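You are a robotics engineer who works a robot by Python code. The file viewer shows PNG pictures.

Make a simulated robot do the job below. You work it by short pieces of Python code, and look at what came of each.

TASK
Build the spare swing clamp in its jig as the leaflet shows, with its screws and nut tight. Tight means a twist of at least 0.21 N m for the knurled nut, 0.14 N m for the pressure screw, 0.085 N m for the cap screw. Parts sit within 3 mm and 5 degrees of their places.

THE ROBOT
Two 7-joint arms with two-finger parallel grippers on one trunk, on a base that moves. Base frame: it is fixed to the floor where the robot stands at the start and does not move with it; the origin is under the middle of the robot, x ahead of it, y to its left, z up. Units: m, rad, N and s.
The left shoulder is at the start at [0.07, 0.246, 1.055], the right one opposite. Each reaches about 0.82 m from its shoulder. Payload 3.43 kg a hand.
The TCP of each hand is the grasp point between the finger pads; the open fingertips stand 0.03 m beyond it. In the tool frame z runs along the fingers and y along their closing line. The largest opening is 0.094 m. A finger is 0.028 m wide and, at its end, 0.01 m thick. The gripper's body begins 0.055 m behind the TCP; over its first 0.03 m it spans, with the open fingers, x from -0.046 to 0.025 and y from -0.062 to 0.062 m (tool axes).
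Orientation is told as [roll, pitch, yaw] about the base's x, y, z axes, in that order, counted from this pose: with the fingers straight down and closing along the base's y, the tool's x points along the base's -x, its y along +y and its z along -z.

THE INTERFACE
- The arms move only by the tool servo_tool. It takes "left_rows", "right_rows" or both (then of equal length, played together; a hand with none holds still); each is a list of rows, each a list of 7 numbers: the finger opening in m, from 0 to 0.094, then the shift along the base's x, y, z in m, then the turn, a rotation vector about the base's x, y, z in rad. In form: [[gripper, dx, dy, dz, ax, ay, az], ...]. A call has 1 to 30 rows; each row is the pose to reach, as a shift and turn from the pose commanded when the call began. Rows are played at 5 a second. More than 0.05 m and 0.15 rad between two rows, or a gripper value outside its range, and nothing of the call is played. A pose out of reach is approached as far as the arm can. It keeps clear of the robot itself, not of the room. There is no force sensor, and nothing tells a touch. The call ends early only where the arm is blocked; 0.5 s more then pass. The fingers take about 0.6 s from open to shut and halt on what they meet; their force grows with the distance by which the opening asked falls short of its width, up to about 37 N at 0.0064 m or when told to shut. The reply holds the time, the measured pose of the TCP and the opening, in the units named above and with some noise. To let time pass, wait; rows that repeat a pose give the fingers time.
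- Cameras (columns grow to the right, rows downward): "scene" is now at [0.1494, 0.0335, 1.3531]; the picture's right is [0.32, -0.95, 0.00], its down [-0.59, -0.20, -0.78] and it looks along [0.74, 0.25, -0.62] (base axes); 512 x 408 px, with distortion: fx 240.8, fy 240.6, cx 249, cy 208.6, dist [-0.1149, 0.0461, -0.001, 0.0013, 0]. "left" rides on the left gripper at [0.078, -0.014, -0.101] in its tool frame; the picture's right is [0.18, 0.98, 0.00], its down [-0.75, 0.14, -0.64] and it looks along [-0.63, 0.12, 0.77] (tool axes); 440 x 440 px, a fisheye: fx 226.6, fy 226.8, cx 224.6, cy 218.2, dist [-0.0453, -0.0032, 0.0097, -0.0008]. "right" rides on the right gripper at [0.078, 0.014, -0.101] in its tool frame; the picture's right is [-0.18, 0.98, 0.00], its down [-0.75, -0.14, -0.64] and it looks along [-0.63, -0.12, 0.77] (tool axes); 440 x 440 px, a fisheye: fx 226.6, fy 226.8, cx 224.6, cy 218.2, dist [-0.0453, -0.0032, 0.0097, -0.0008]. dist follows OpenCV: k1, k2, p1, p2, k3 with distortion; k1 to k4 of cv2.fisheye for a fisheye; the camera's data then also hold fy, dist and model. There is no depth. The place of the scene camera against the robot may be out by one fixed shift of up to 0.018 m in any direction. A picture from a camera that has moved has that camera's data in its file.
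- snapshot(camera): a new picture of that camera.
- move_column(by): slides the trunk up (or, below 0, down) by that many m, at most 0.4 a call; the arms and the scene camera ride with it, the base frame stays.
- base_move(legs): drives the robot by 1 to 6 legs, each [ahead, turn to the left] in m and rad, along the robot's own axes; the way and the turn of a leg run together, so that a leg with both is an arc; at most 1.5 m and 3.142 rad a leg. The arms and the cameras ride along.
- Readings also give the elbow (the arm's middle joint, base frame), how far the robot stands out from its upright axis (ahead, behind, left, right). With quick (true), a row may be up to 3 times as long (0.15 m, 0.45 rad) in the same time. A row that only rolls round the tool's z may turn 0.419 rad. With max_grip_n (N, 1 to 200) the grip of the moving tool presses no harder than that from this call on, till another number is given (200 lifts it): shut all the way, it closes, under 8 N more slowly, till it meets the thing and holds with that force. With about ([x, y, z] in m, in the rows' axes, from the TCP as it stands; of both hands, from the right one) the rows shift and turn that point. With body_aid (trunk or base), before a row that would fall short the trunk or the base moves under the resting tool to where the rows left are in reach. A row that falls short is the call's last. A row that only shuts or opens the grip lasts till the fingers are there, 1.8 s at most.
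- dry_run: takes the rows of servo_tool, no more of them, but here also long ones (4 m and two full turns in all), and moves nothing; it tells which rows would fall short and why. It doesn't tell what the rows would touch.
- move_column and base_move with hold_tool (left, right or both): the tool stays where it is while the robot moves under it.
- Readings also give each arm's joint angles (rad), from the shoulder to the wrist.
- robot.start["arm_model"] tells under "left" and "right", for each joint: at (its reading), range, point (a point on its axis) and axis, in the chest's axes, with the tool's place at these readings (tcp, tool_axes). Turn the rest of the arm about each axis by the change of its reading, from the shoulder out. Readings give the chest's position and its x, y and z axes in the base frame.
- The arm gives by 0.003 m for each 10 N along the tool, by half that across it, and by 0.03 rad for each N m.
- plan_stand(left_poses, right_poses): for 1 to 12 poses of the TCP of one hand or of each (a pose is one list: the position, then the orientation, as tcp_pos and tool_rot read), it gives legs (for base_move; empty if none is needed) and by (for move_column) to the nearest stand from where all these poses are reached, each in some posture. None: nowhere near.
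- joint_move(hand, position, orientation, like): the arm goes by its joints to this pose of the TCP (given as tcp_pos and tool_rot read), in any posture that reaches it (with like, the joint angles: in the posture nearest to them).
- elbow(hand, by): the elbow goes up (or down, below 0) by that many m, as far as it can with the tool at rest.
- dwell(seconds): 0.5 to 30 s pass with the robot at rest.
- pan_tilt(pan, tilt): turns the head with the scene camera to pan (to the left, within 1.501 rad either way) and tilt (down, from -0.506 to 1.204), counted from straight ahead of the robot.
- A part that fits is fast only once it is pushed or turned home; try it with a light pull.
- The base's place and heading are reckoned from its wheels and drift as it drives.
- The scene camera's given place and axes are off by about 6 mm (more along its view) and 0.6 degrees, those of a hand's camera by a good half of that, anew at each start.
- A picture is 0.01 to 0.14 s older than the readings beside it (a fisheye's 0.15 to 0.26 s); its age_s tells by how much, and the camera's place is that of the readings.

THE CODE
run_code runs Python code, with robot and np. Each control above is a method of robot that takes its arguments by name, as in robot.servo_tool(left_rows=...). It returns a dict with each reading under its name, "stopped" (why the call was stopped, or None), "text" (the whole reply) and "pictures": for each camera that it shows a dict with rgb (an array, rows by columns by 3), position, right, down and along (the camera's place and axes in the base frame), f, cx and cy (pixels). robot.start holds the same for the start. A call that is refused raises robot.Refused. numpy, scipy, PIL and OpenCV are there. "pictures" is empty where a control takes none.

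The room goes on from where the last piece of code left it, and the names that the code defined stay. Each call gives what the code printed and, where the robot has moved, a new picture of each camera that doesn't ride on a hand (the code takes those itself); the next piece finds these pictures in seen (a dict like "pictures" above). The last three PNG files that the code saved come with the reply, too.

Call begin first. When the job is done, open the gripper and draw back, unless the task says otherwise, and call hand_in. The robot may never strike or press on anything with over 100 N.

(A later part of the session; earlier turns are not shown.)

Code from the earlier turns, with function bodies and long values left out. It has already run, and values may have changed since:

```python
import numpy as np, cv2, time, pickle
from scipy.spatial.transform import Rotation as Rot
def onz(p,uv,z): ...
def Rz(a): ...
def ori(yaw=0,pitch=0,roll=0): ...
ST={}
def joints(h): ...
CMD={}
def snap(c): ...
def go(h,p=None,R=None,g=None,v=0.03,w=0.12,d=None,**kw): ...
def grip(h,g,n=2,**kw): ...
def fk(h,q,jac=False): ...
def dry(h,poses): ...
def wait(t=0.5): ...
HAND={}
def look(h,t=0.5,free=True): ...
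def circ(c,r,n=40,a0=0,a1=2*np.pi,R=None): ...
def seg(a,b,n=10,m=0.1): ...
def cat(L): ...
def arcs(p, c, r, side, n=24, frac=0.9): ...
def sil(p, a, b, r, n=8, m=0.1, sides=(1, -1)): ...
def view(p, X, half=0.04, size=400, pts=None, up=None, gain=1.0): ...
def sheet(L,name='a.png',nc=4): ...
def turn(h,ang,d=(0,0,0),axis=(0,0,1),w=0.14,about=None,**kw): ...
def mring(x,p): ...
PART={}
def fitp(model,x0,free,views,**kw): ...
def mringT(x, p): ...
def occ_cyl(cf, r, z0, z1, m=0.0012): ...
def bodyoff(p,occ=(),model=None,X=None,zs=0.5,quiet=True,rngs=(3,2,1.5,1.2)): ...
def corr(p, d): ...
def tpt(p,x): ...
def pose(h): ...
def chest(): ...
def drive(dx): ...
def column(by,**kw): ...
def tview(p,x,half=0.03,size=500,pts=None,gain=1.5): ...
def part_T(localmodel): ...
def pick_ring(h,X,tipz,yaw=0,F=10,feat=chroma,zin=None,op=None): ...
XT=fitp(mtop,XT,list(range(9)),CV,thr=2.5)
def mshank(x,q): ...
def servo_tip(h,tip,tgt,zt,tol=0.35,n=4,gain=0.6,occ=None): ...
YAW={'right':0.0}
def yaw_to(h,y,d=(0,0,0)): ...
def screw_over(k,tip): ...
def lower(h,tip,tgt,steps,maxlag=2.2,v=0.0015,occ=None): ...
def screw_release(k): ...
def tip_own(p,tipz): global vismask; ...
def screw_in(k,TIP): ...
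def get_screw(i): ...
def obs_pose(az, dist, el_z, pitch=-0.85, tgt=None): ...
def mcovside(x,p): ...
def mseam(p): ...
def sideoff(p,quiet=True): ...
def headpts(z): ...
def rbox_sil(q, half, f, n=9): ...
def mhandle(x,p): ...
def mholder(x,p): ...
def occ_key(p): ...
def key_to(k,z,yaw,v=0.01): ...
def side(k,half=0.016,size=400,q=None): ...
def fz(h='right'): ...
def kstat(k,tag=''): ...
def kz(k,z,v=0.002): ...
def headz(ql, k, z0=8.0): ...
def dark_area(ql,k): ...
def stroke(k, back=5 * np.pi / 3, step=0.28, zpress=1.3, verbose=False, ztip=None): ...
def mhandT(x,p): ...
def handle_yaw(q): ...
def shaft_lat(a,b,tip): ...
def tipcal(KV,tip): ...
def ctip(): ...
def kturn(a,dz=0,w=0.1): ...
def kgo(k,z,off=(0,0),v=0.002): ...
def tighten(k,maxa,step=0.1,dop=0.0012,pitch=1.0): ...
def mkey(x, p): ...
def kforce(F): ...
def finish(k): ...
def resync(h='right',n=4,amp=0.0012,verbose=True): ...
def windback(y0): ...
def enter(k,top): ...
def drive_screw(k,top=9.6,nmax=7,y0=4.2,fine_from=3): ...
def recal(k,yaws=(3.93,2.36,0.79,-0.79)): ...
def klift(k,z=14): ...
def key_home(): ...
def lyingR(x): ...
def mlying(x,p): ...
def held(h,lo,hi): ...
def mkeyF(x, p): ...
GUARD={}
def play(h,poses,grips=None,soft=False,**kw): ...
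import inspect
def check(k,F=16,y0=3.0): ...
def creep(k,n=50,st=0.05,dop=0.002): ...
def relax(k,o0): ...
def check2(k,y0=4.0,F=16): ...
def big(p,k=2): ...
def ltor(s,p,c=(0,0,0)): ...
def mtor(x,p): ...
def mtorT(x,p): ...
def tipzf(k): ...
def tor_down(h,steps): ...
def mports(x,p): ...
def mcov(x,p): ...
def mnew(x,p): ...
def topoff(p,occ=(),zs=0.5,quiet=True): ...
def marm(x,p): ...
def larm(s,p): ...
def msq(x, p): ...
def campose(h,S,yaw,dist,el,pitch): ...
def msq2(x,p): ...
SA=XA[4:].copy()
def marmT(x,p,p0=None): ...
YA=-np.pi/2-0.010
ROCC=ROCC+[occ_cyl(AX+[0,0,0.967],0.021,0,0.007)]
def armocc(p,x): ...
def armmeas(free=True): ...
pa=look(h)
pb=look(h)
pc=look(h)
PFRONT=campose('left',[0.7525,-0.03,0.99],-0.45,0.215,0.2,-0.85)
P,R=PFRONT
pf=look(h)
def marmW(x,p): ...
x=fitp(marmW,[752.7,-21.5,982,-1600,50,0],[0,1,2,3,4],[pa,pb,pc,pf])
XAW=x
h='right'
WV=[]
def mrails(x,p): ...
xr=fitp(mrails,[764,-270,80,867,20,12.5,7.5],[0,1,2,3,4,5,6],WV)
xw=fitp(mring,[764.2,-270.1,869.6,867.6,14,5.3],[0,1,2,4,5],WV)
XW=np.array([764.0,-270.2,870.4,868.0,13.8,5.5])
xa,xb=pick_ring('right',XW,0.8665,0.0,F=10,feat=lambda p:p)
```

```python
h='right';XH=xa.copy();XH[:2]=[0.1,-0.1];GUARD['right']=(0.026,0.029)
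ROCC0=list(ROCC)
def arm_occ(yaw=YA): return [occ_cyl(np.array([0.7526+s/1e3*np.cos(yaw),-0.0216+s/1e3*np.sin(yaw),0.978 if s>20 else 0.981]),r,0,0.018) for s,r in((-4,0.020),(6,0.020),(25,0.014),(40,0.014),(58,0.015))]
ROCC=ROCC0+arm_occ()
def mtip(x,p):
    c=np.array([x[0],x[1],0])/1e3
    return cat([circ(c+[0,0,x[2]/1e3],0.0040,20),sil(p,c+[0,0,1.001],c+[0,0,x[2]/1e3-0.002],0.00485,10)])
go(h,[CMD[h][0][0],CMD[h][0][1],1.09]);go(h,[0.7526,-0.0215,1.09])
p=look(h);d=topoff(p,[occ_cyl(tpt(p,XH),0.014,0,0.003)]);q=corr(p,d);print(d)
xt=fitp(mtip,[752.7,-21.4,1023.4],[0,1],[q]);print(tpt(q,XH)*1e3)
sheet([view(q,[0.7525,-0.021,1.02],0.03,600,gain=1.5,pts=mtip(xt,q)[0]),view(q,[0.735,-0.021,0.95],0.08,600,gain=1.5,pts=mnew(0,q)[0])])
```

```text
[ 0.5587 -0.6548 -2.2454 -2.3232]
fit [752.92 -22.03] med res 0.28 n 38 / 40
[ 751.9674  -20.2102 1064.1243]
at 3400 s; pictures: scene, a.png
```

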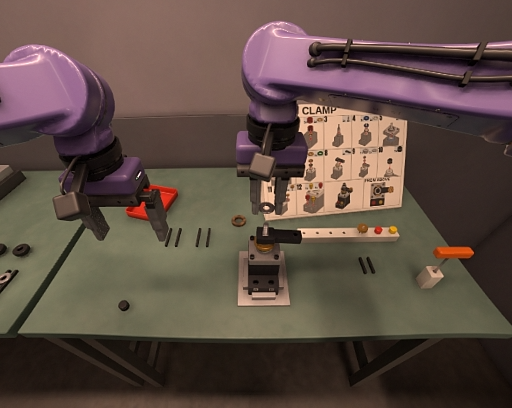

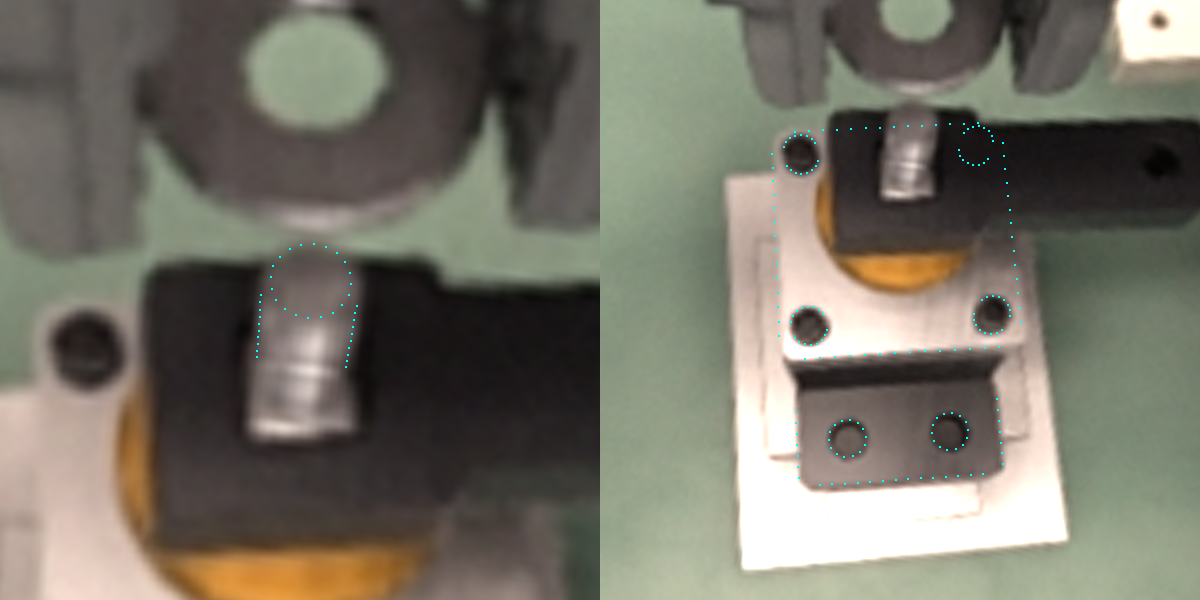

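```python
xt2=fitp(mtip,[752.7,-21.4,1023.4],[0,1],[p]);print('raw',xt2[:2]-tpt(p,XH)[:2]*1e3,'corr',xt[:2]-tpt(q,XH)[:2]*1e3)
RT=np.array([752.7,-21.8,935.8])
def hmeas(h,X,r,hgt,tgt,z0,free=True,zs=0.15):
    p=look(h,free=free);d=topoff(p,[occ_cyl(tpt(p,X),r,0,hgt)],zs=zs);q=corr(p,d);e=tpt(q,X)*1e3-np.r_[tgt[:2],z0]
    print('d',np.round(d,2),'err',np.round(e,2),'raw',np.round(tpt(p,X)*1e3-np.r_[tgt[:2],z0],2),'lag',np.round((fz(h)-CMD[h][0])*1e3,1));return p,q,e
go(h,d=[0.0006,-0.001,-0.035],v=0.01)
for i in range(3):
    p,q,e=hmeas(h,XH,0.014,0.003,RT,1023.4)
    if np.hypot(*e[:2])<0.35 or i==2: break
    go(h,d=np.array([-e[0]*0.7,-e[1]*0.7,3-e[2]])/1e3,v=0.003)
sheet([tview(q,[0,0,28],0.022,600,gain=1.5,pts=[((0,255,255),mtip(np.r_[RT[:2],1023.4],q)[0]),((255,255,0),mringT(XH,q)[0])])])
```

```text
fit [752.43 -22.51] med res 0.21 n 38 / 40
raw [-0.1017 -1.6464] corr [ 0.9494 -1.817 ]
d [ 0.38 -0.38 -1.52 -1.02] err [-0.12 -0.4   5.29] raw [ 0.26 -0.78  3.77] lag [-0.5 -0.6 -0.4]
d [ 0.87 -0.56 -2.13 -1.91] err [-0.08  0.45  3.73] raw [ 0.79 -0.11  1.6 ] lag [ 0.  -0.3  0.2]
d [-0.33  0.33 -0.13 -0.96] err [ 0.47 -0.67  0.72] raw [ 0.14 -0.34  0.58] lag [-1.1  0.3 -0.5]
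at 3403 s; pictures: scene, a.png
```

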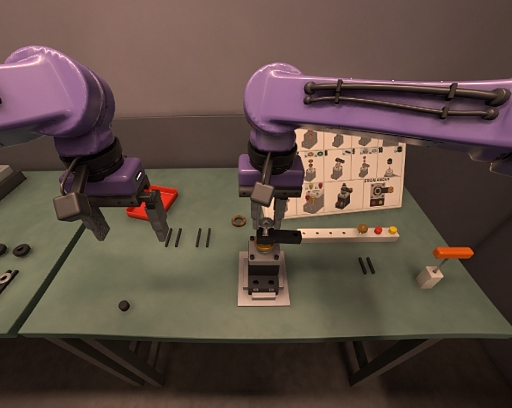

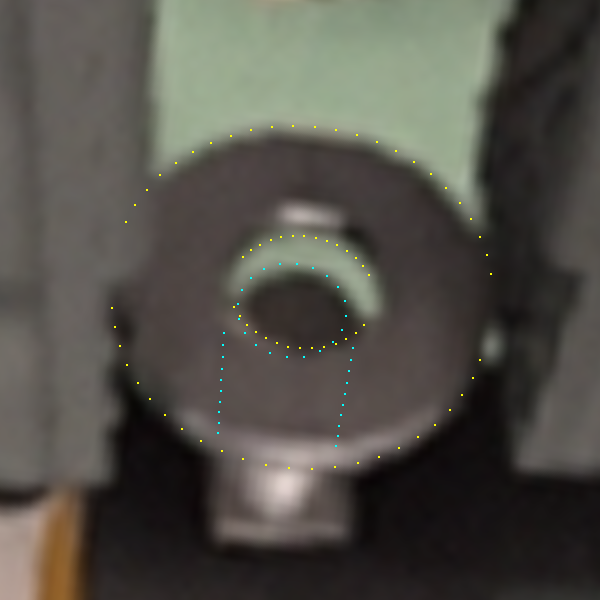

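```python
go(h,d=[-0.0003,0.0003,0],v=0.002);ims=[]
for dz in(-2,-2,-3,-7,-6):
    go(h,d=[0,0,dz/1e3],v=0.002 if dz>-4 else 0.003);p,q,e=hmeas(h,XH,0.014,0.003,RT,1023.4,free=False);xx=fitp(mringT,XH,[0,1],[p],quiet=True);print(xx[:2]);ims.append(tview(q,[0,0,28],0.022,350,gain=1.5,pts=mringT(XH,q)[0]))
    if (fz(h)-CMD[h][0])[2]>0.002 or abs(xx[0]-XH[0])>1.2: break
sheet(ims,nc=5)
```

```text
d [ 0.26  0.44 -1.36 -0.09] err [ 0.42 -0.57 -0.55] raw [ 0.68 -0.13 -1.91] lag [ 0.1 -0.1 -0.8]
[ 0.3779 -0.0813]
d [ 0.27  0.07 -0.09 -0.39] err [ 0.1  -0.64 -2.61] raw [ 0.37 -0.57 -2.7 ] lag [-0.6 -0.3  0.2]
[0.5011 0.0158]
d [ 0.2  -0.22 -1.02 -0.4 ] err [-0.68 -0.21 -4.67] raw [-0.48 -0.42 -5.69] lag [-0.9 -0.6  0.5]
[ 0.2672 -0.1486]
d [ 0.55  0.1  -0.01 -2.38] err [  0.01   0.13 -12.64] raw [  0.56   0.23 -12.65] lag [0.2 0.  0.6]
[0.4017 0.0367]
d [ 0.73 -0.09  0.01  1.05] err [  0.14   0.18 -18.34] raw [  0.87   0.09 -18.32] lag [ 0.7 -0.2  1.1]
[ 0.1812 -0.2696]
at 3411 s; pictures: scene, a.png
```

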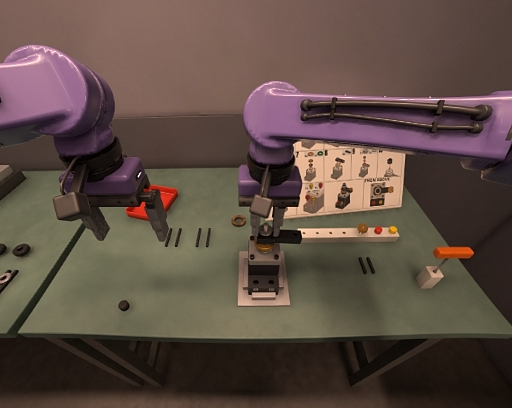

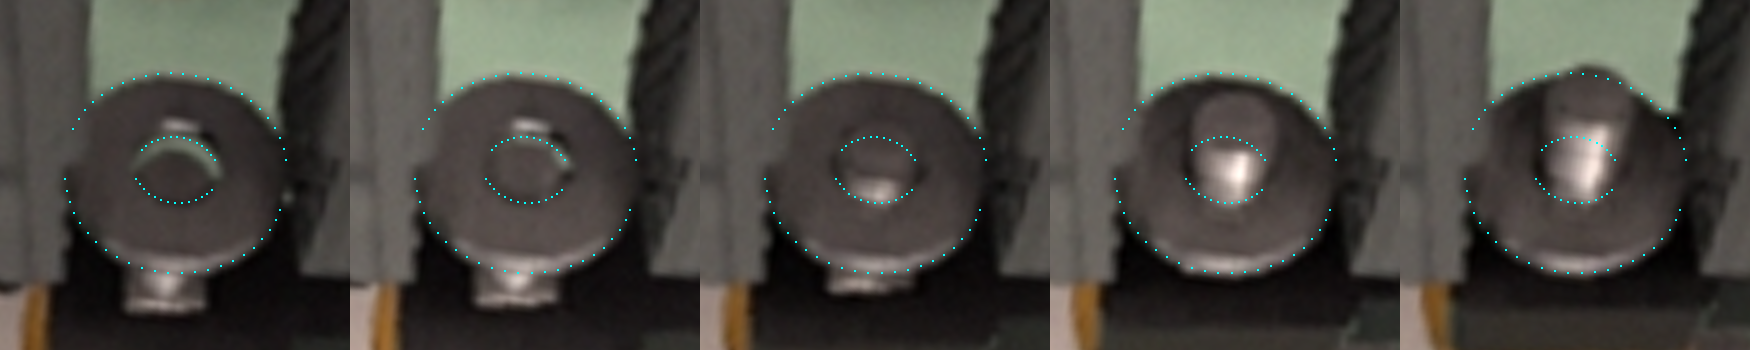

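```python
for dz in(-2,-1.5):
    go(h,d=[0,0,dz/1e3],v=0.002);p,q,e=hmeas(h,XH,0.014,0.003,RT,1023.4,free=False)
GUARD.clear();grip(h,0.04,n=3);wait(0.5);go(h,d=[0,0,0.025],v=0.01,g=0.06);pa=look(h);go(h,d=[0,0,0.04]);go(h,[0.72,-0.24,1.10]);
go('left',[0.70,0.06,1.09]);go('left',PFRONT[0]+[0,0,0.06],PFRONT[1],w=0.14);go('left',*PFRONT,v=0.015);pf=look('left');go('left',d=[0,0,0.06]);go('left',[0.70,0.2,1.08],ori(0),w=0.14)
sheet([view(pa,[0.7525,-0.025,0.995],0.04,600,gain=1.5),view(pf,[0.7525,-0.03,0.995],0.04,600,gain=1.3)])
```

```text
d [ 1.09 -0.2  -0.06  0.22] err [  0.41  -0.82 -20.92] raw [  1.49  -1.02 -20.98] lag [ 1.  -1.3  0.6]
d [ 0.01  0.15 -0.06  0.79] err [  0.52  -0.74 -22.06] raw [  0.53  -0.59 -22.12] lag [ 0.1 -0.5  0.7]
at 3428 s; pictures: scene, a.png
```

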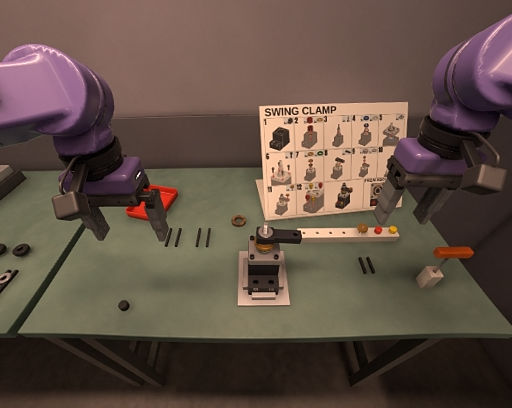

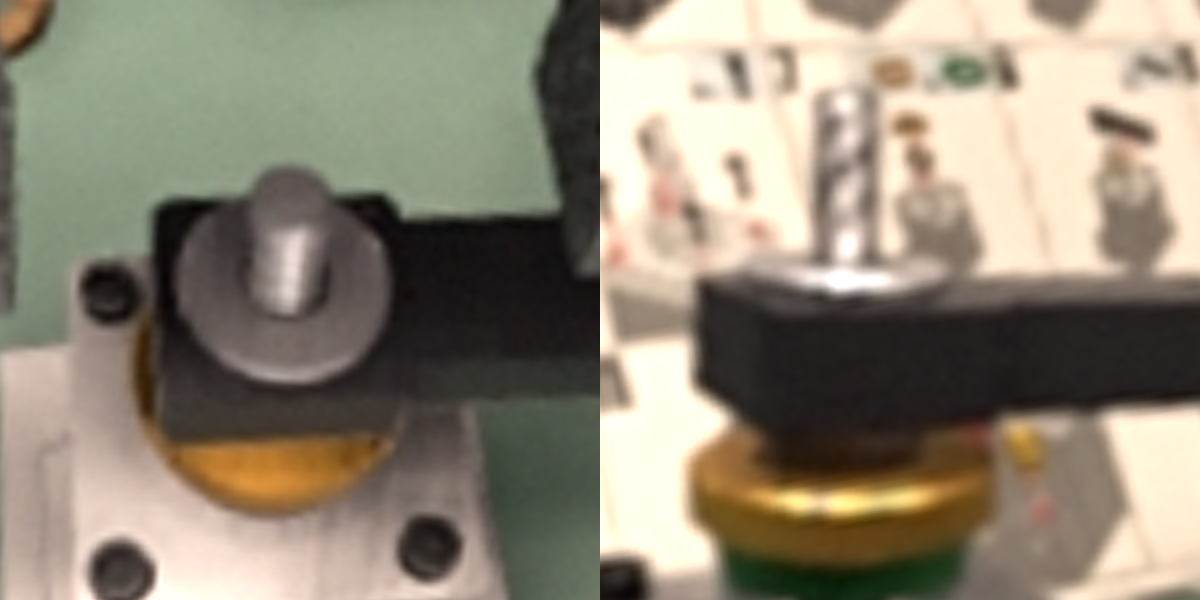

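```python
print(chest());
for P in([0.93,0.42,1.0],[0.995,0.44,0.96],[0.995,0.44,0.895]):
    for yw in(0,):
        print(P,dry('left',[(np.array(P),ori(yw))]))
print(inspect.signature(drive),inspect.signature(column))
sc=snap('scene');print(onz(sc,(113,200),0.868))
```

```text
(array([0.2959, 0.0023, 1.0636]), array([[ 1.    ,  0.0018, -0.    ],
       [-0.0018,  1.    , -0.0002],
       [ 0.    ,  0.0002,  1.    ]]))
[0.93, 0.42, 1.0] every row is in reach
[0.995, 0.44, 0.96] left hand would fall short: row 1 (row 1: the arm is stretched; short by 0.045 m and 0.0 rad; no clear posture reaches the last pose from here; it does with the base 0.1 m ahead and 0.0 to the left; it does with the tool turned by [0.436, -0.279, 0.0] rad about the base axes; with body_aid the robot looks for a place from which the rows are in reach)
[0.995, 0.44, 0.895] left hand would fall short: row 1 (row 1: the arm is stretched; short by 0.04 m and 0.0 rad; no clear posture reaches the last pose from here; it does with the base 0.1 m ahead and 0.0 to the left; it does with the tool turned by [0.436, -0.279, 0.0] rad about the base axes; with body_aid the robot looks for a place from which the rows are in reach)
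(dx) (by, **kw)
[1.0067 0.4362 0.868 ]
at 3428 s; pictures: scene
```

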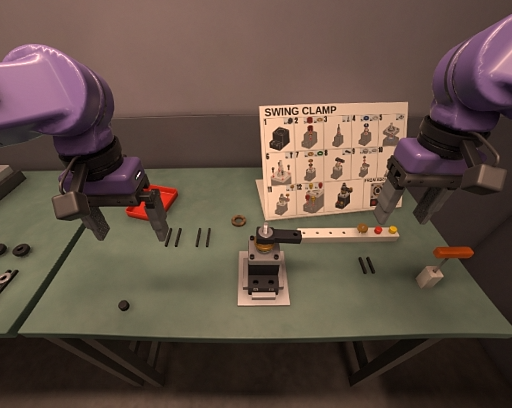

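```python
print({k:ST[k] for k in ST if 'out' in k or 'stand' in k or 'base' in k})
drive(0.09);print(chest()[0],CMD['left'][0],CMD['right'][0]);h='left';NV=[]
go(h,[0.90,0.40,1.05],ori(0),g=0.06);go(h,[1.0,0.436,0.96]);NV.append(look(h));go(h,[1.0,0.436,0.95],ori(-1.3),w=0.14);NV.append(look(h))
sheet([view(p_,[1.0,0.436,0.868],0.04,600,gain=1.3) for p_ in NV],nc=3)
```

```text
{'stands out': [0.478, 0.272, 0.52, 0.543], "right joints allow a turn about the tool's z of": [1.745, -5.236], 'right hand out of reach, approached as far as the arm can': 'row 6 (row 6: joint 7 at its end (1 is at the shoulder); short by 0.025 m and 0.0 rad)', "left joints allow a turn about the tool's z of": [5.411, -1.745]}
None {}
chest [0.3843 0.0039 1.0634] [ 0.      0.     -0.0017]
[0.3843 0.0039 1.0634] [0.79   0.2012 1.081 ] [ 0.8094 -0.2398  1.0996]
at 3438 s; pictures: scene, a.png
```

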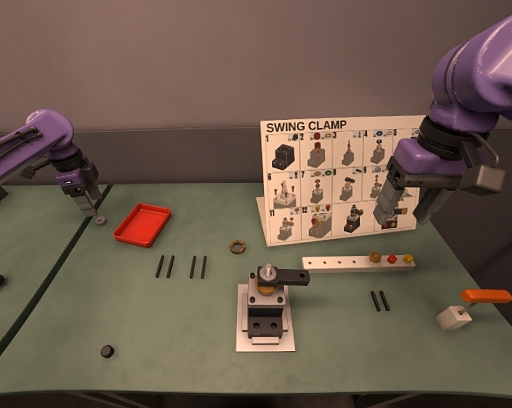

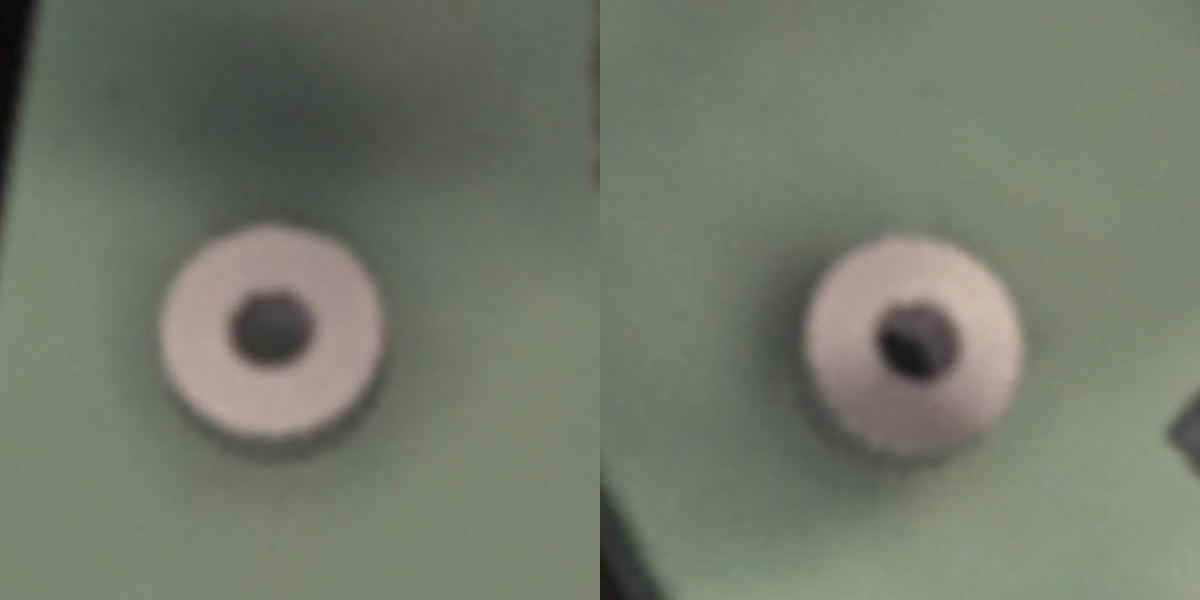

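```python
def mnut(x,p):
    cx,cy,zt,zb,ro,ri=np.array(x)/1e3
    return cat([circ(np.array([cx,cy,zt]),ro,36),circ(np.array([cx,cy,zt]),ri,18),arcs(p,[cx,cy,zb],ro,1,14,0.7)])
x=fitp(mnut,[994.5,439,871,861,14.5,5.5],[0,1,2,4,5],NV,rngs=(6,4,2.5,1.5));XN=x
for p_ in NV: fitp(mnut,x,[0,1],[p_])
sheet([view(p_,[0.995,0.439,0.868],0.03,600,gain=1.5,pts=mnut(x,p_)[0]) for p_ in NV],nc=3)
```

```text
fit [993.29 438.96 873.57  14.28   5.36] med res 0.17 n 135 / 136
fit [993.38 438.88] med res 0.11 n 68 / 68
fit [993.03 439.12] med res 0.12 n 67 / 68
at 3438 s; pictures: a.png
```

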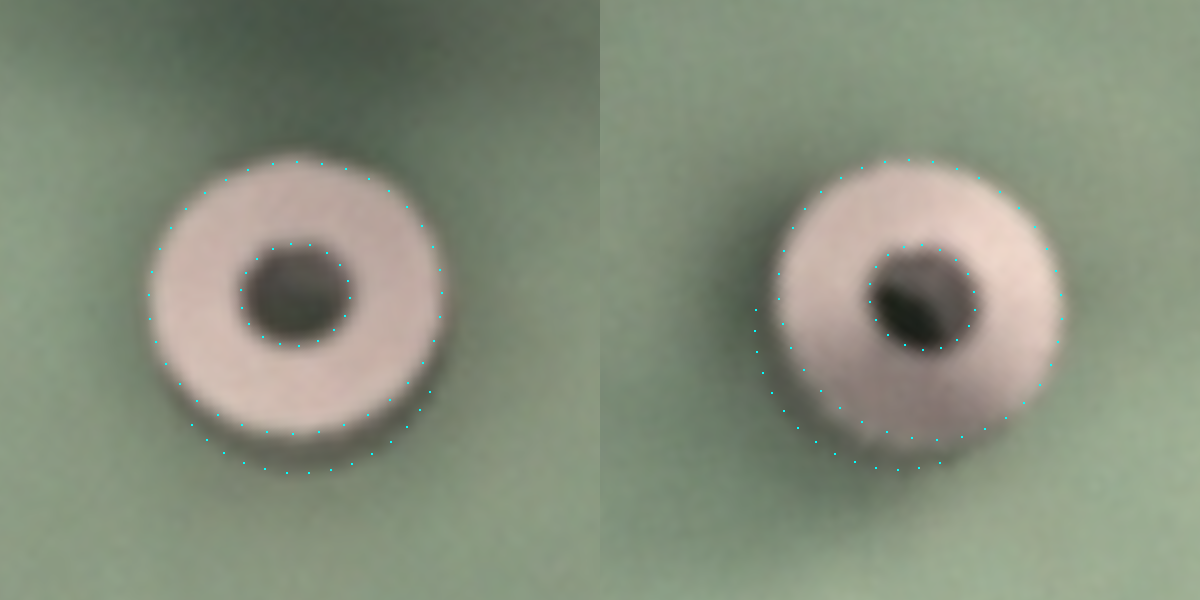

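```python
def lnut(s,p): return mnut([0,0,s[2],0,s[0],s[1]],p)
def mnutT(x,p): return part_T(lnut)(p)(x,p)
c=XN[:2]/1e3
go(h,[c[0],c[1],0.935],ori(0),g=0.05,w=0.14);go(h,[c[0],c[1],0.898],v=0.01)
p=look(h);x=fitp(mnut,XN,[0,1],[p]);e=np.r_[x[:2]/1e3-p['fp'][:2],0.894-p['fp'][2]];print('corr',e*1e3)
go(h,d=e,v=0.002,g=0.038);grip(h,0.0,n=6,max_grip_n=12);grip(h,0.0,n=2,max_grip_n=200);p=look(h,free=False);print('closed',p['open'],p['fp']*1e3)
xa=fitp(mnutT,[0,0,p['fp'][2]*1e3-861,0,0,XN[4],XN[5],XN[2]-861],[0,1],[p])
go(h,d=[0,0,0.015],v=0.005);go(h,d=[0,0,0.04]);p2=look(h);xb=fitp(mnutT,xa,[0,1],[p2]);print('open',p2['open'],xa)
sheet([tview(q,[0,0,25],0.03,500,gain=1.5,pts=mnutT(x,q)[0]) for q,x in((p,xa),(p2,xb))])
```

```text
fit [993.06 438.72] med res 0.18 n 66 / 68
corr [ 0.0069  0.1136 -3.8108]
closed 0.0286 [991.8029 438.465  893.8515]
fit [0.06 0.04] med res 0.23 n 51 / 68
fit [ 0.1  -0.04] med res 0.23 n 51 / 68
open 0.0286 [ 0.0636  0.0421 32.8515  0.      0.     14.2751  5.3551 12.5703]
at 3450 s; pictures: scene, a.png
```

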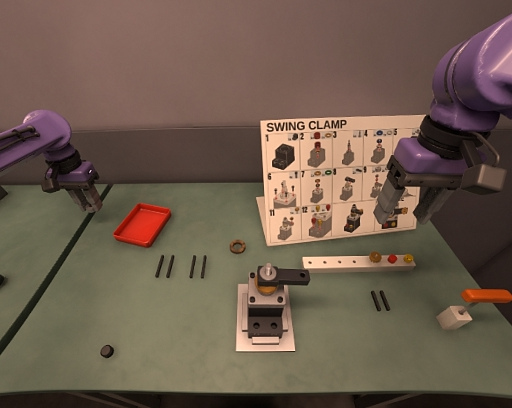

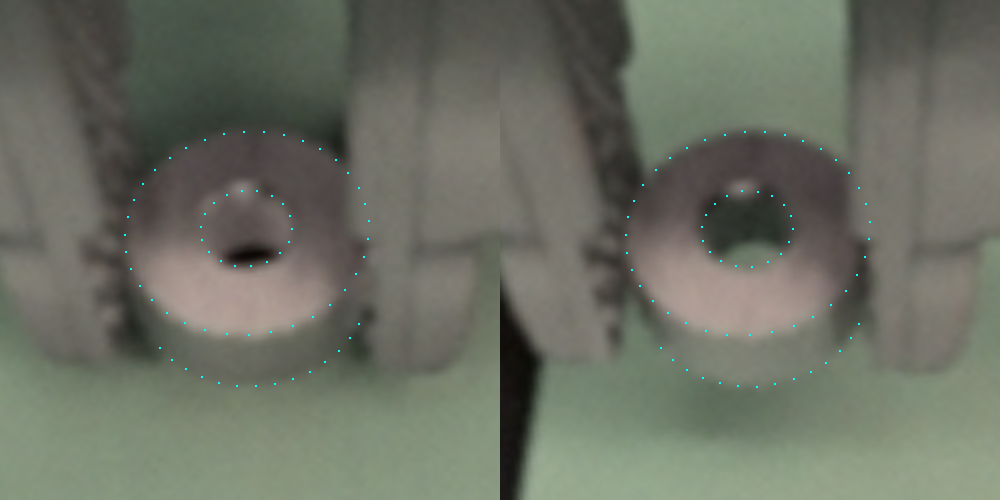

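```python
XH=xa.copy();XH[:2]=[0.08,0];GUARD['left']=(0.0275,0.030)
go(h,[0.99,0.43,1.0]);go(h,[0.84,0.22,1.10]);drive(-0.09);held('left',0.0275,0.03)
go(h,[0.7526,-0.0215,1.11],ori(0));YAW['left']=0;p=look(h)
d=bodyoff(p,ROCC+[occ_cyl(tpt(p,XH),0.015,0,0.013)],mnew,XT,zs=0.15,rngs=(8,5,3,2,1.5));print(d);q=corr(p,d)
sheet([view(q_,[0.735,-0.021,0.95],0.08,600,gain=1.5,pts=mnew(0,q_)[0]) for q_ in(p,q)])
```

```text
None {}
chest [0.2941 0.0039 1.0624] [-0.      0.0003 -0.0033]
[ 0.1863 -0.4496  0.0076  0.0793]
at 3459 s; pictures: scene, a.png
```

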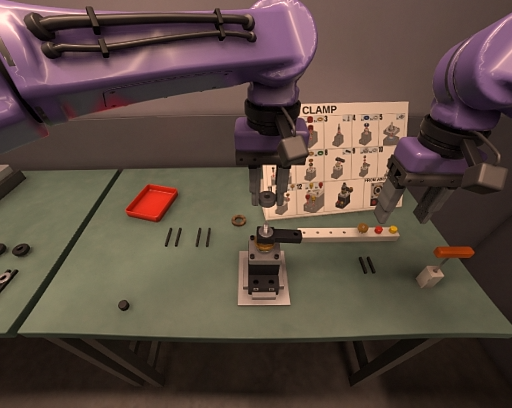

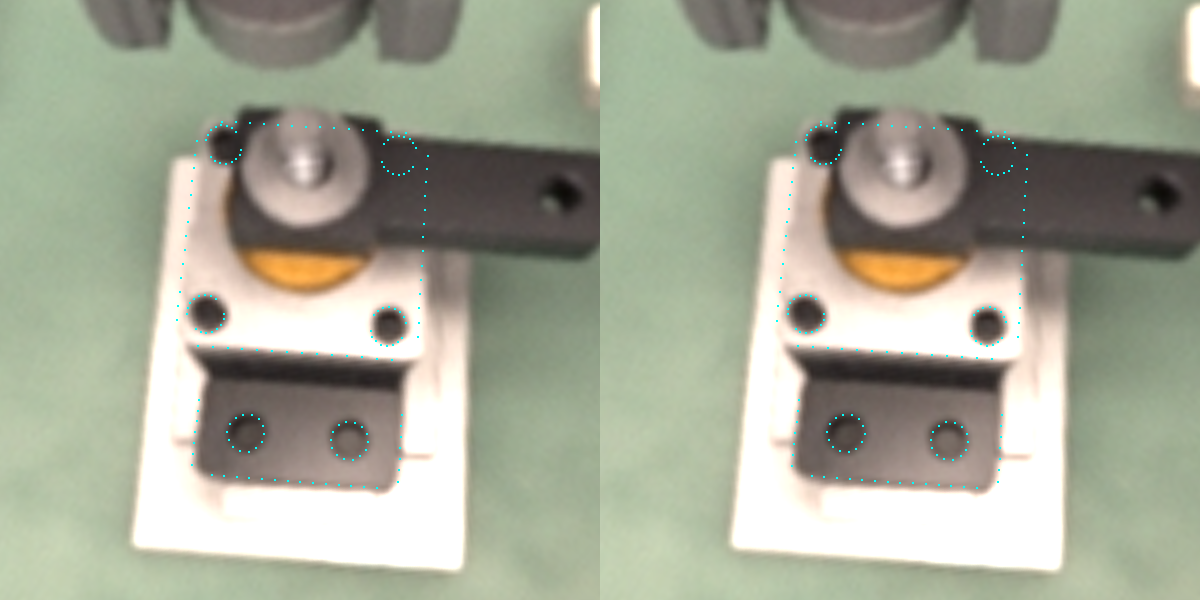

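```python
print({k:ST[k] for k in ST if 'allow' in k})
go(h,[0.7526,-0.0215,1.095],v=0.01);p=look(h);xt=fitp(mtip,[752.7,-21.8,1023.4],[0,1],[p]);ims=[view(p,[0.7525,-0.021,1.02],0.025,450,gain=1.3,pts=mtip(xt,p)[0])]
for yw in(-1.5,1.3):
    yaw_to(h,yw);p=look(h);xt=fitp(mtip,[752.7,-21.8,1023.4],[0,1],[p]);ims.append(view(p,[0.7525,-0.021,1.02],0.025,450,gain=1.3,pts=mtip(xt,p)[0]));print(topoff(p,[occ_cyl(tpt(p,XH),0.015,0,0.013)],zs=0.15),(p['fp']-CMD[h][0])*1e3)
print({k:ST[k] for k in ST if 'allow' in k},joints(h));sheet(ims)
```

```text
{"right joints allow a turn about the tool's z of": [1.745, -5.236], "left joints allow a turn about the tool's z of": [5.585, -1.92]}
fit [751.57 -20.31] med res 0.15 n 26 / 40
fit [751.76 -22.62] med res 0.29 n 33 / 40
[ 0.1074 -0.6882 -0.0559  7.2232] [-0.4393  0.0072 -0.2374]
fit [753.01 -23.37] med res 0.19 n 39 / 40
[ 0.2585 -0.8662 -0.0084 -3.6009] [-0.0669  0.645  -0.4941]
{"right joints allow a turn about the tool's z of": [1.745, -5.236], "left joints allow a turn about the tool's z of": [6.283, -0.698]} [ 2.714 -0.086  0.737  1.374  0.281 -1.674  2.56 ]
at 3469 s; pictures: scene, a.png
```

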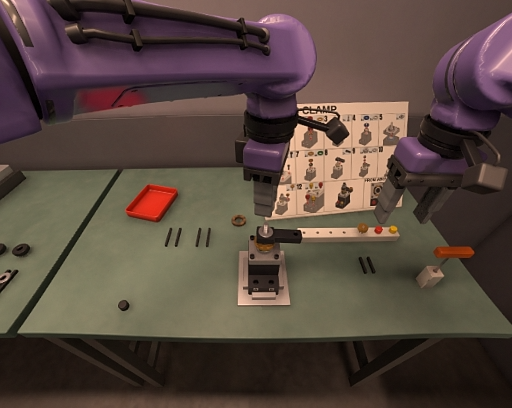

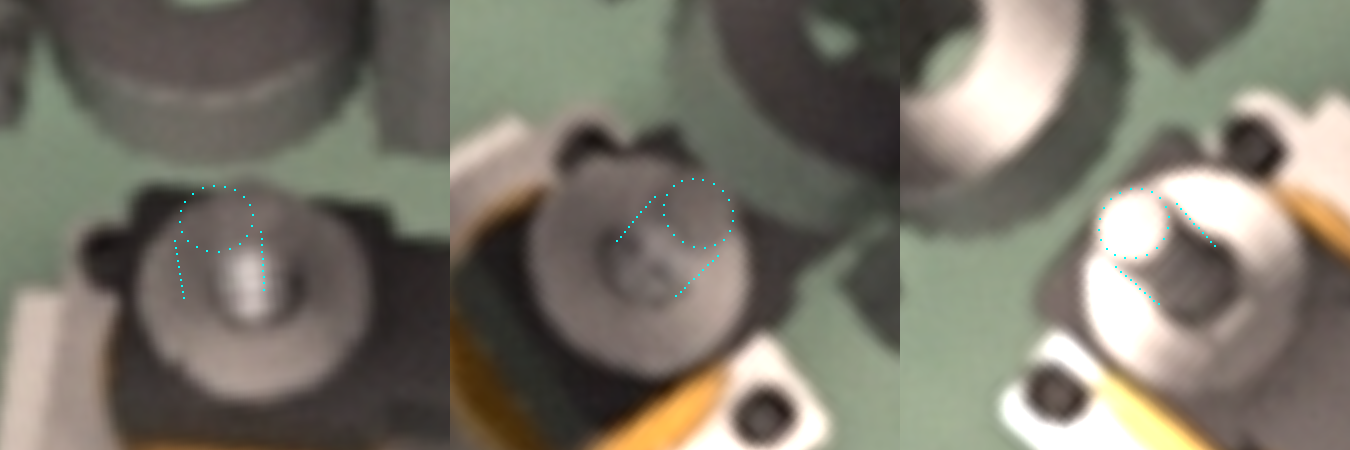

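```python
RT=np.array([752.4,-22.5,935.8])
go(h,[0.7525,-0.0232,1.0234+0.03285+0.004],v=0.01)
for i in range(3):
    p,q,e=hmeas(h,XH,0.015,0.013,RT,1023.4)
    if np.hypot(*e[:2])<0.35 or i==2: break
    go(h,d=np.array([-e[0]*0.6,-e[1]*0.6,3-e[2]])/1e3,v=0.003)
ims=[tview(q,[0,0,26],0.022,350,gain=1.2,pts=mnutT(XH,q)[0])]
for dz in(-2.5,-1.5,-1.5,-1.5):
    go(h,d=[0,0,dz/1e3],v=0.002);p,q,e=hmeas(h,XH,0.015,0.013,RT,1023.4,free=False);ims.append(tview(q,[0,0,26],0.022,350,gain=1.2,pts=mnutT(XH,q)[0]))
    if (fz(h)-CMD[h][0])[2]>0.0018: break
sheet(ims,nc=5)
```

```text
d [ 0.39 -0.21 -0.   -5.7 ] err [-0.05 -0.22  3.89] raw [ 0.33 -0.43  3.88] lag [-0.1  0.9  0.3]
d [ 0.39 -0.35  0.   -8.95] err [ 0.11 -0.58  1.3 ] raw [ 0.48 -0.93  1.3 ] lag [-0.2 -0.2 -0. ]
d [ 0.6  -0.73 -0.   -4.72] err [ 0.24 -0.53 -0.4 ] raw [ 0.83 -1.27 -0.4 ] lag [ 0.4 -0.3 -0.2]
d [ 0.31 -0.79  0.05 -4.07] err [-0.33  0.13 -1.06] raw [-0.02 -0.66 -1.02] lag [-0.5  0.6  0.5]
d [-0.03 -0.76 -0.64 -3.56] err [-0.1  -0.02 -3.48] raw [-0.14 -0.78 -4.12] lag [-0.5  0.4 -0.7]
at 3475 s; pictures: scene, a.png
```

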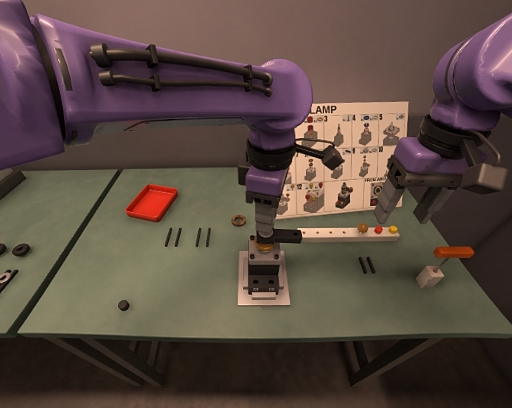

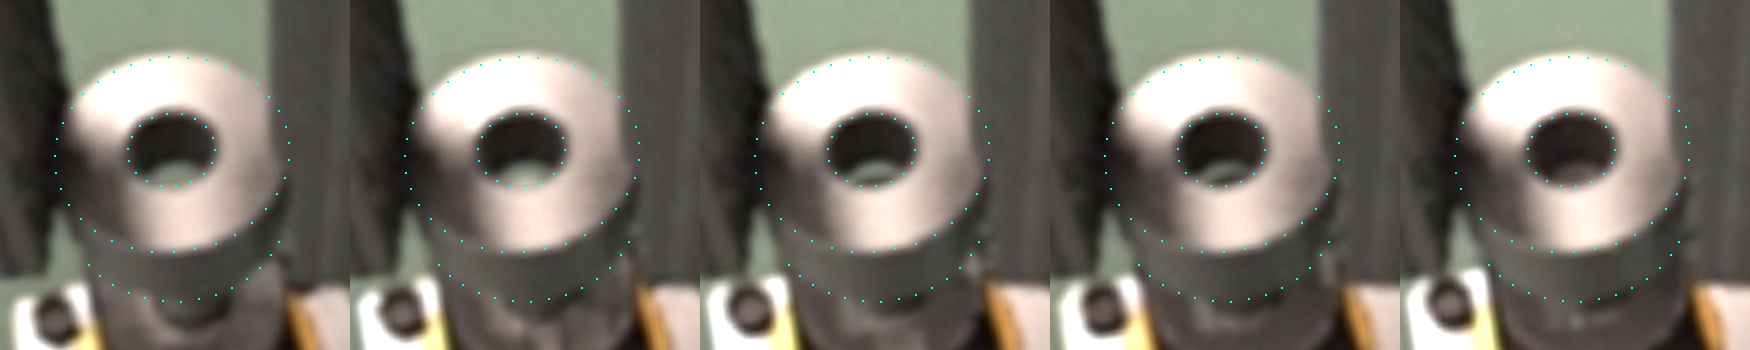

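```python
ims=[]
for i in range(14):
    go(h,d=[0,0,-0.0015],v=0.002);wait(0.5);lag=(fz(h)-CMD[h][0])*1e3;print('z %.1f'%(fz(h)[2]*1e3-XH[2]),np.round(lag,1))
    if lag[2]>1.8: break
p,q,e=hmeas(h,XH,0.015,0.013,RT,1023.4,free=False)
sheet([tview(q,[0,0,26],0.025,500,gain=1.2,pts=mnutT(XH,q)[0]),view(snap('scene'),[0.7525,-0.03,1.0],0.06,500,gain=1.5)])
```

```text
z 1019.2 [0.4 0.4 0.3]
z 1017.5 [-0.4  0.5  0.1]
z 1016.0 [ 0.3 -0.   0.1]
z 1015.3 [-0.9 -0.   0.9]
z 1013.4 [-0.2  0.2  0.5]
z 1012.0 [-0.2 -0.3  0.6]
z 1010.6 [-0.5  0.4  0.7]
z 1008.2 [-0.4  0.2 -0.2]
z 1006.5 [ 0.4 -0.2 -0.4]
z 1006.0 [-0.5  0.4  0.6]
z 1006.1 [-0.9  0.4  2.2]
d [ 0.26 -0.23 -0.03 -4.96] err [ -0.61  -0.41 -17.39] raw [ -0.35  -0.64 -17.42] lag [-0.9  0.4  2.5]
at 3487 s; pictures: scene, a.png
```

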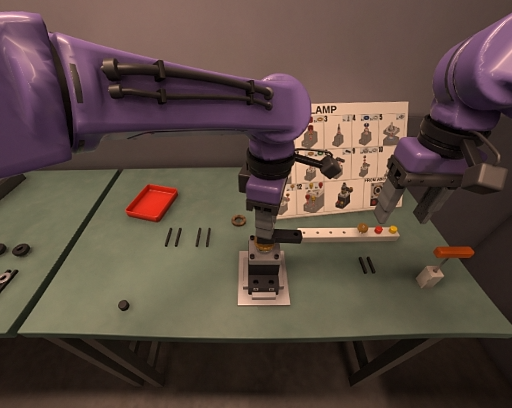

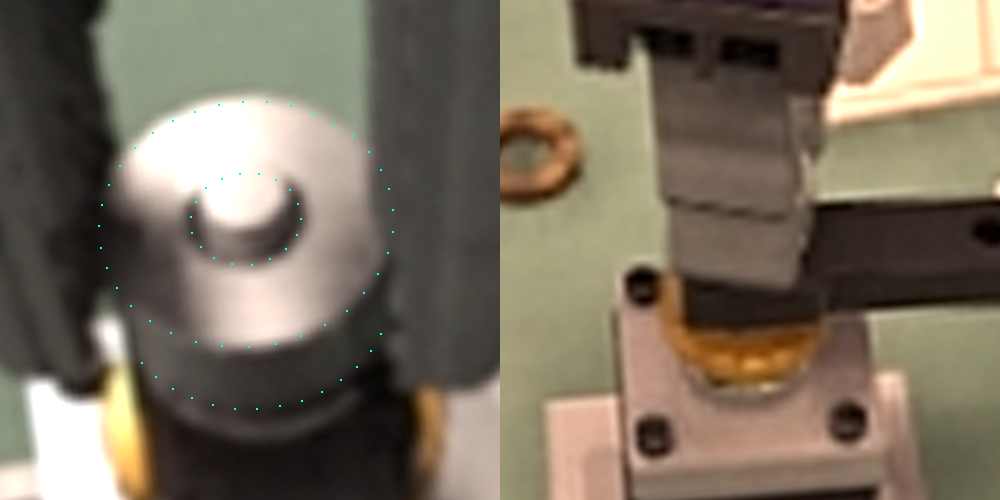

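```python
def ylag(h):
    c,Rc=chest();fp,fR=fk(h,joints(h));return 0.5e3*(Rot.from_matrix(Rc@fR@CMD[h][1].T).as_rotvec()[2]+Rot.from_matrix(pose(h)[1]@CMD[h][1].T).as_rotvec()[2])
def stroke(h,tot,zoff,step=0.52,pitch=1.5,stop=None):
    log=[];done=0
    while done<tot-1e-3:
        a=min(step,tot-done);turn(h,-a,d=[0,0,-a/(2*np.pi)*pitch/1e3],w=0.14);YAW[h]-=a;done+=a;wait(0.5)
        l=(fz(h)-CMD[h][0])*1e3;yl=ylag(h);log.append('%.2f: z %.1f lag %.1f y %.0f o %.1f'%(YAW[h],fz(h)[2]*1e3-zoff,l[2],yl,ST[h+'_opening']*1e3))
        if stop and yl>stop: log.append('STALL');break
    print('\n'.join(log))
def armpose(ps):
    return fitp(marmW,XAW,[0,1,3,4],ps,quiet=True)
go(h,d=[0,0,0.0007],v=0.002);grip(h,0.0,n=2,max_grip_n=16)
stroke(h,1.3,XH[2]);p1=look(h,free=False);stroke(h,3.9,XH[2]);p2=look(h,free=False)
sheet([tview(p1,[0,0,26],0.025,450,gain=1.2,pts=mnutT(XH,p1)[0]),tview(p2,[0,0,26],0.025,450,gain=1.2,pts=mnutT(XH,p2)[0])]+[view(p_,[0.7525,-0.04,0.99],0.06,450,gain=1.5,pts=marmW(XAW,p_)[0]) for p_ in(p1,p2)])
```

```text
0.78: z 1005.8 lag 1.4 y 5 o 28.7
0.26: z 1005.9 lag 1.6 y 3 o 28.7
0.00: z 1006.0 lag 1.7 y 0 o 28.7
-0.52: z 1005.7 lag 1.5 y 2 o 28.7
-1.04: z 1005.8 lag 1.8 y 3 o 28.7
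-1.56: z 1005.5 lag 1.6 y 1 o 28.7
-2.08: z 1005.2 lag 1.4 y 3 o 28.7
-2.60: z 1005.1 lag 1.4 y -1 o 28.7
-3.12: z 1005.1 lag 1.6 y -1 o 28.7
-3.64: z 1004.8 lag 1.4 y 7 o 28.7
-3.90: z 1004.2 lag 0.8 y 0 o 28.7
at 3508 s; pictures: scene, a.png
```

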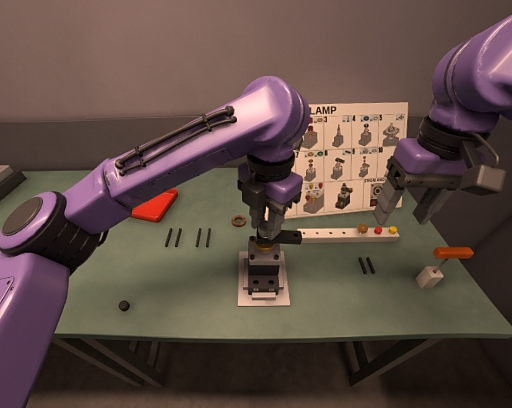

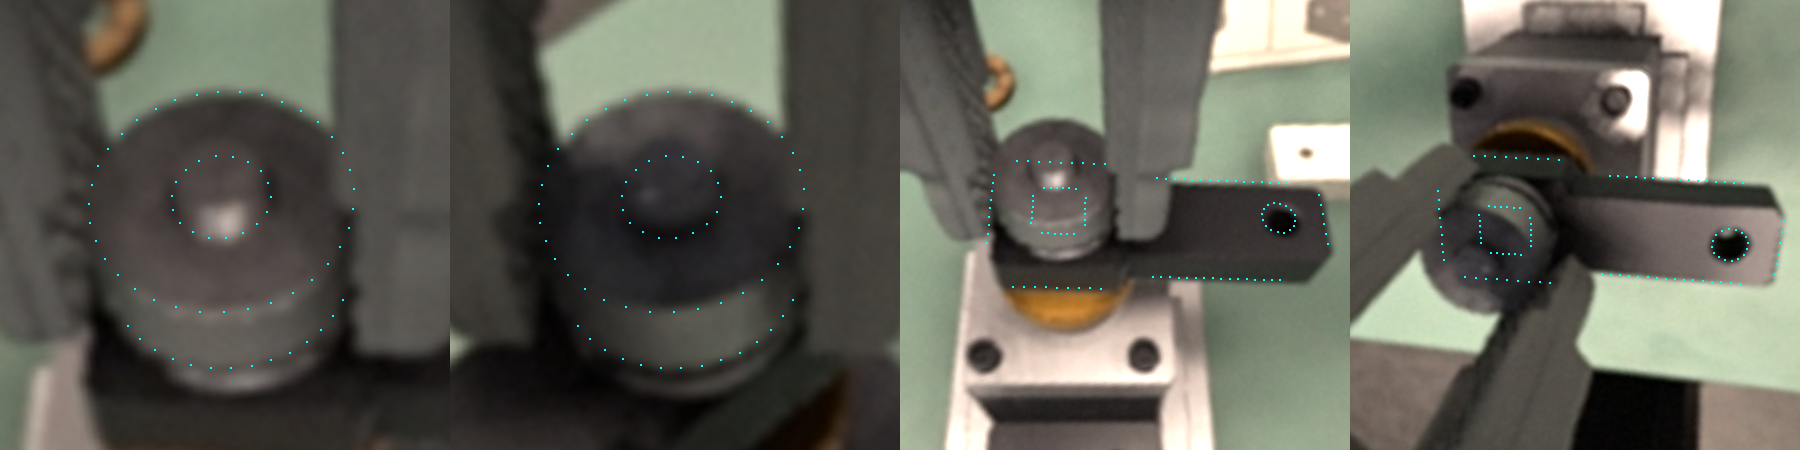

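```python
print({k:ST[k] for k in ST if 'elbow' in k},joints(h))
GUARD.clear()
def regrip(h,y0,op,F,dz=0.0):
    l=(fz(h)-CMD[h][0]);go(h,d=[0,0,max(l[2],0)],v=0.003)
    grip(h,op,n=3);a=y0-YAW[h];dd=[]
    for i in range(4): turn(h,a/4,w=0.14);YAW[h]+=a/4;wait(0.5);dd.append(fz(h)-CMD[h][0])
    print('free offset',np.round(np.mean(dd,0)*1e3,1),'elbow',ST[h+'_elbow'])
    go(h,d=[0,0,dz/1e3],v=0.003);grip(h,0.0,n=6,max_grip_n=F)
regrip(h,1.3,0.042,16);z0=fz(h)[2]*1e3;p1=look(h,free=False);xx=fitp(mnutT,XH,[0,1,2],[p1]);go(h,d=[0,0,-0.0005],v=0.002)
stroke(h,4.7,XH[2],stop=25);p2=look(h,free=False);print(ST['left_elbow'])
sheet([tview(p1,[0,0,26],0.025,450,gain=1.2,pts=mnutT(XH,p1)[0]),tview(p2,[0,0,26],0.025,450,gain=1.2,pts=mnutT(XH,p2)[0])]+[view(p_,[0.7525,-0.04,0.99],0.06,450,gain=1.5,pts=marmW(XAW,p_)[0]) for p_ in(p1,p2)])
```

```text
{'left_elbow': [0.58, 0.4082, 1.1114], 'right_elbow': [0.5617, -0.3502, 1.2206]} [ 1.703  0.19   1.881  1.485 -0.492 -2.482 -1.592]
free offset [ 0.5  0.8 -0.1] elbow [0.4537, 0.2901, 1.3109]
fit [ 4.39 -0.44 26.82] med res 0.17 n 44 / 68
0.78: z 1004.0 lag 0.5 y 0 o 28.8
0.26: z 1003.6 lag 0.1 y 6 o 28.8
-0.26: z 1003.7 lag 0.4 y 3 o 28.8
-0.78: z 1003.5 lag 0.3 y 2 o 28.8
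-1.30: z 1003.5 lag 0.4 y 2 o 28.8
-1.82: z 1003.8 lag 0.8 y 0 o 28.8
-2.34: z 1003.8 lag 1.0 y -2 o 28.8
-2.86: z 1003.9 lag 1.2 y -1 o 28.8
-3.38: z 1004.1 lag 1.6 y -0 o 28.8
-3.40: z 1004.1 lag 1.6 y 1 o 28.8
[0.568, 0.4141, 1.1405]
at 3544 s; pictures: scene, a.png
```

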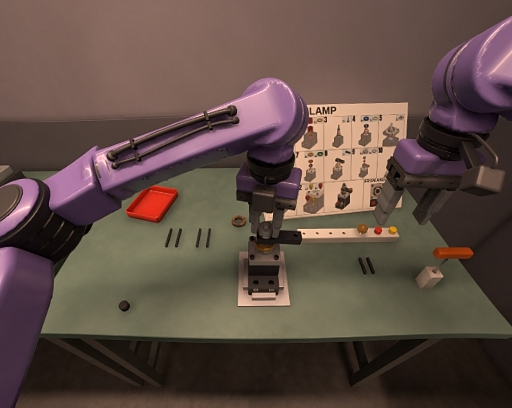

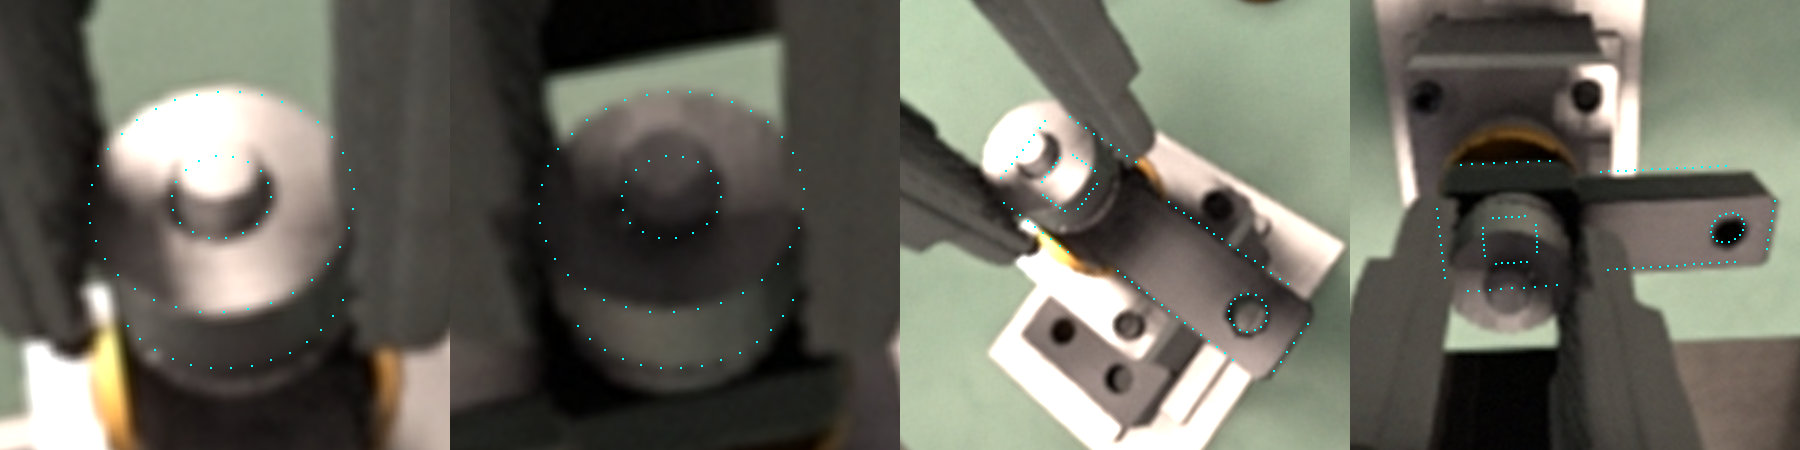

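```python
def mnutW(x,p): return mnut([x[0],x[1],x[2]+12.57,x[2],14.28,5.36],p)
def regrip(h,y0,op,F,dz=0.0,ys=(-1.85,-0.3)):
    l=(fz(h)-CMD[h][0]);go(h,d=[0,0,max(l[2],0)],v=0.003)
    grip(h,op,n=3);dd=[];ps=[]
    for y in [y for y in ys if y>YAW[h]]+[y0]: yaw_to(h,y);ps.append(look(h,free=False));dd.append(fz(h)-CMD[h][0])
    print('free offset',np.round(np.mean(dd,0)*1e3,1),'cmd',CMD[h][0]*1e3);return ps
ps=regrip(h,1.3,0.05,16);XNW=fitp(mnutW,[752.5,-23,1003.5],[0,1,2],ps)
print(armpose(ps))
sheet([view(p_,[0.7525,-0.023,1.01],0.025,450,gain=1.3,pts=mnutW(XNW,p_)[0]) for p_ in ps])
```

```text
free offset [ 0.8  0.5 -0.1] cmd [ 752.5     -23.2    1036.9908]
fit [ 752.72  -22.97 1003.13] med res 0.33 n 171 / 204
[  753.0152   -21.3009   981.9936 -1594.1246    67.9626     0.    ]
at 3556 s; pictures: scene, a.png
```

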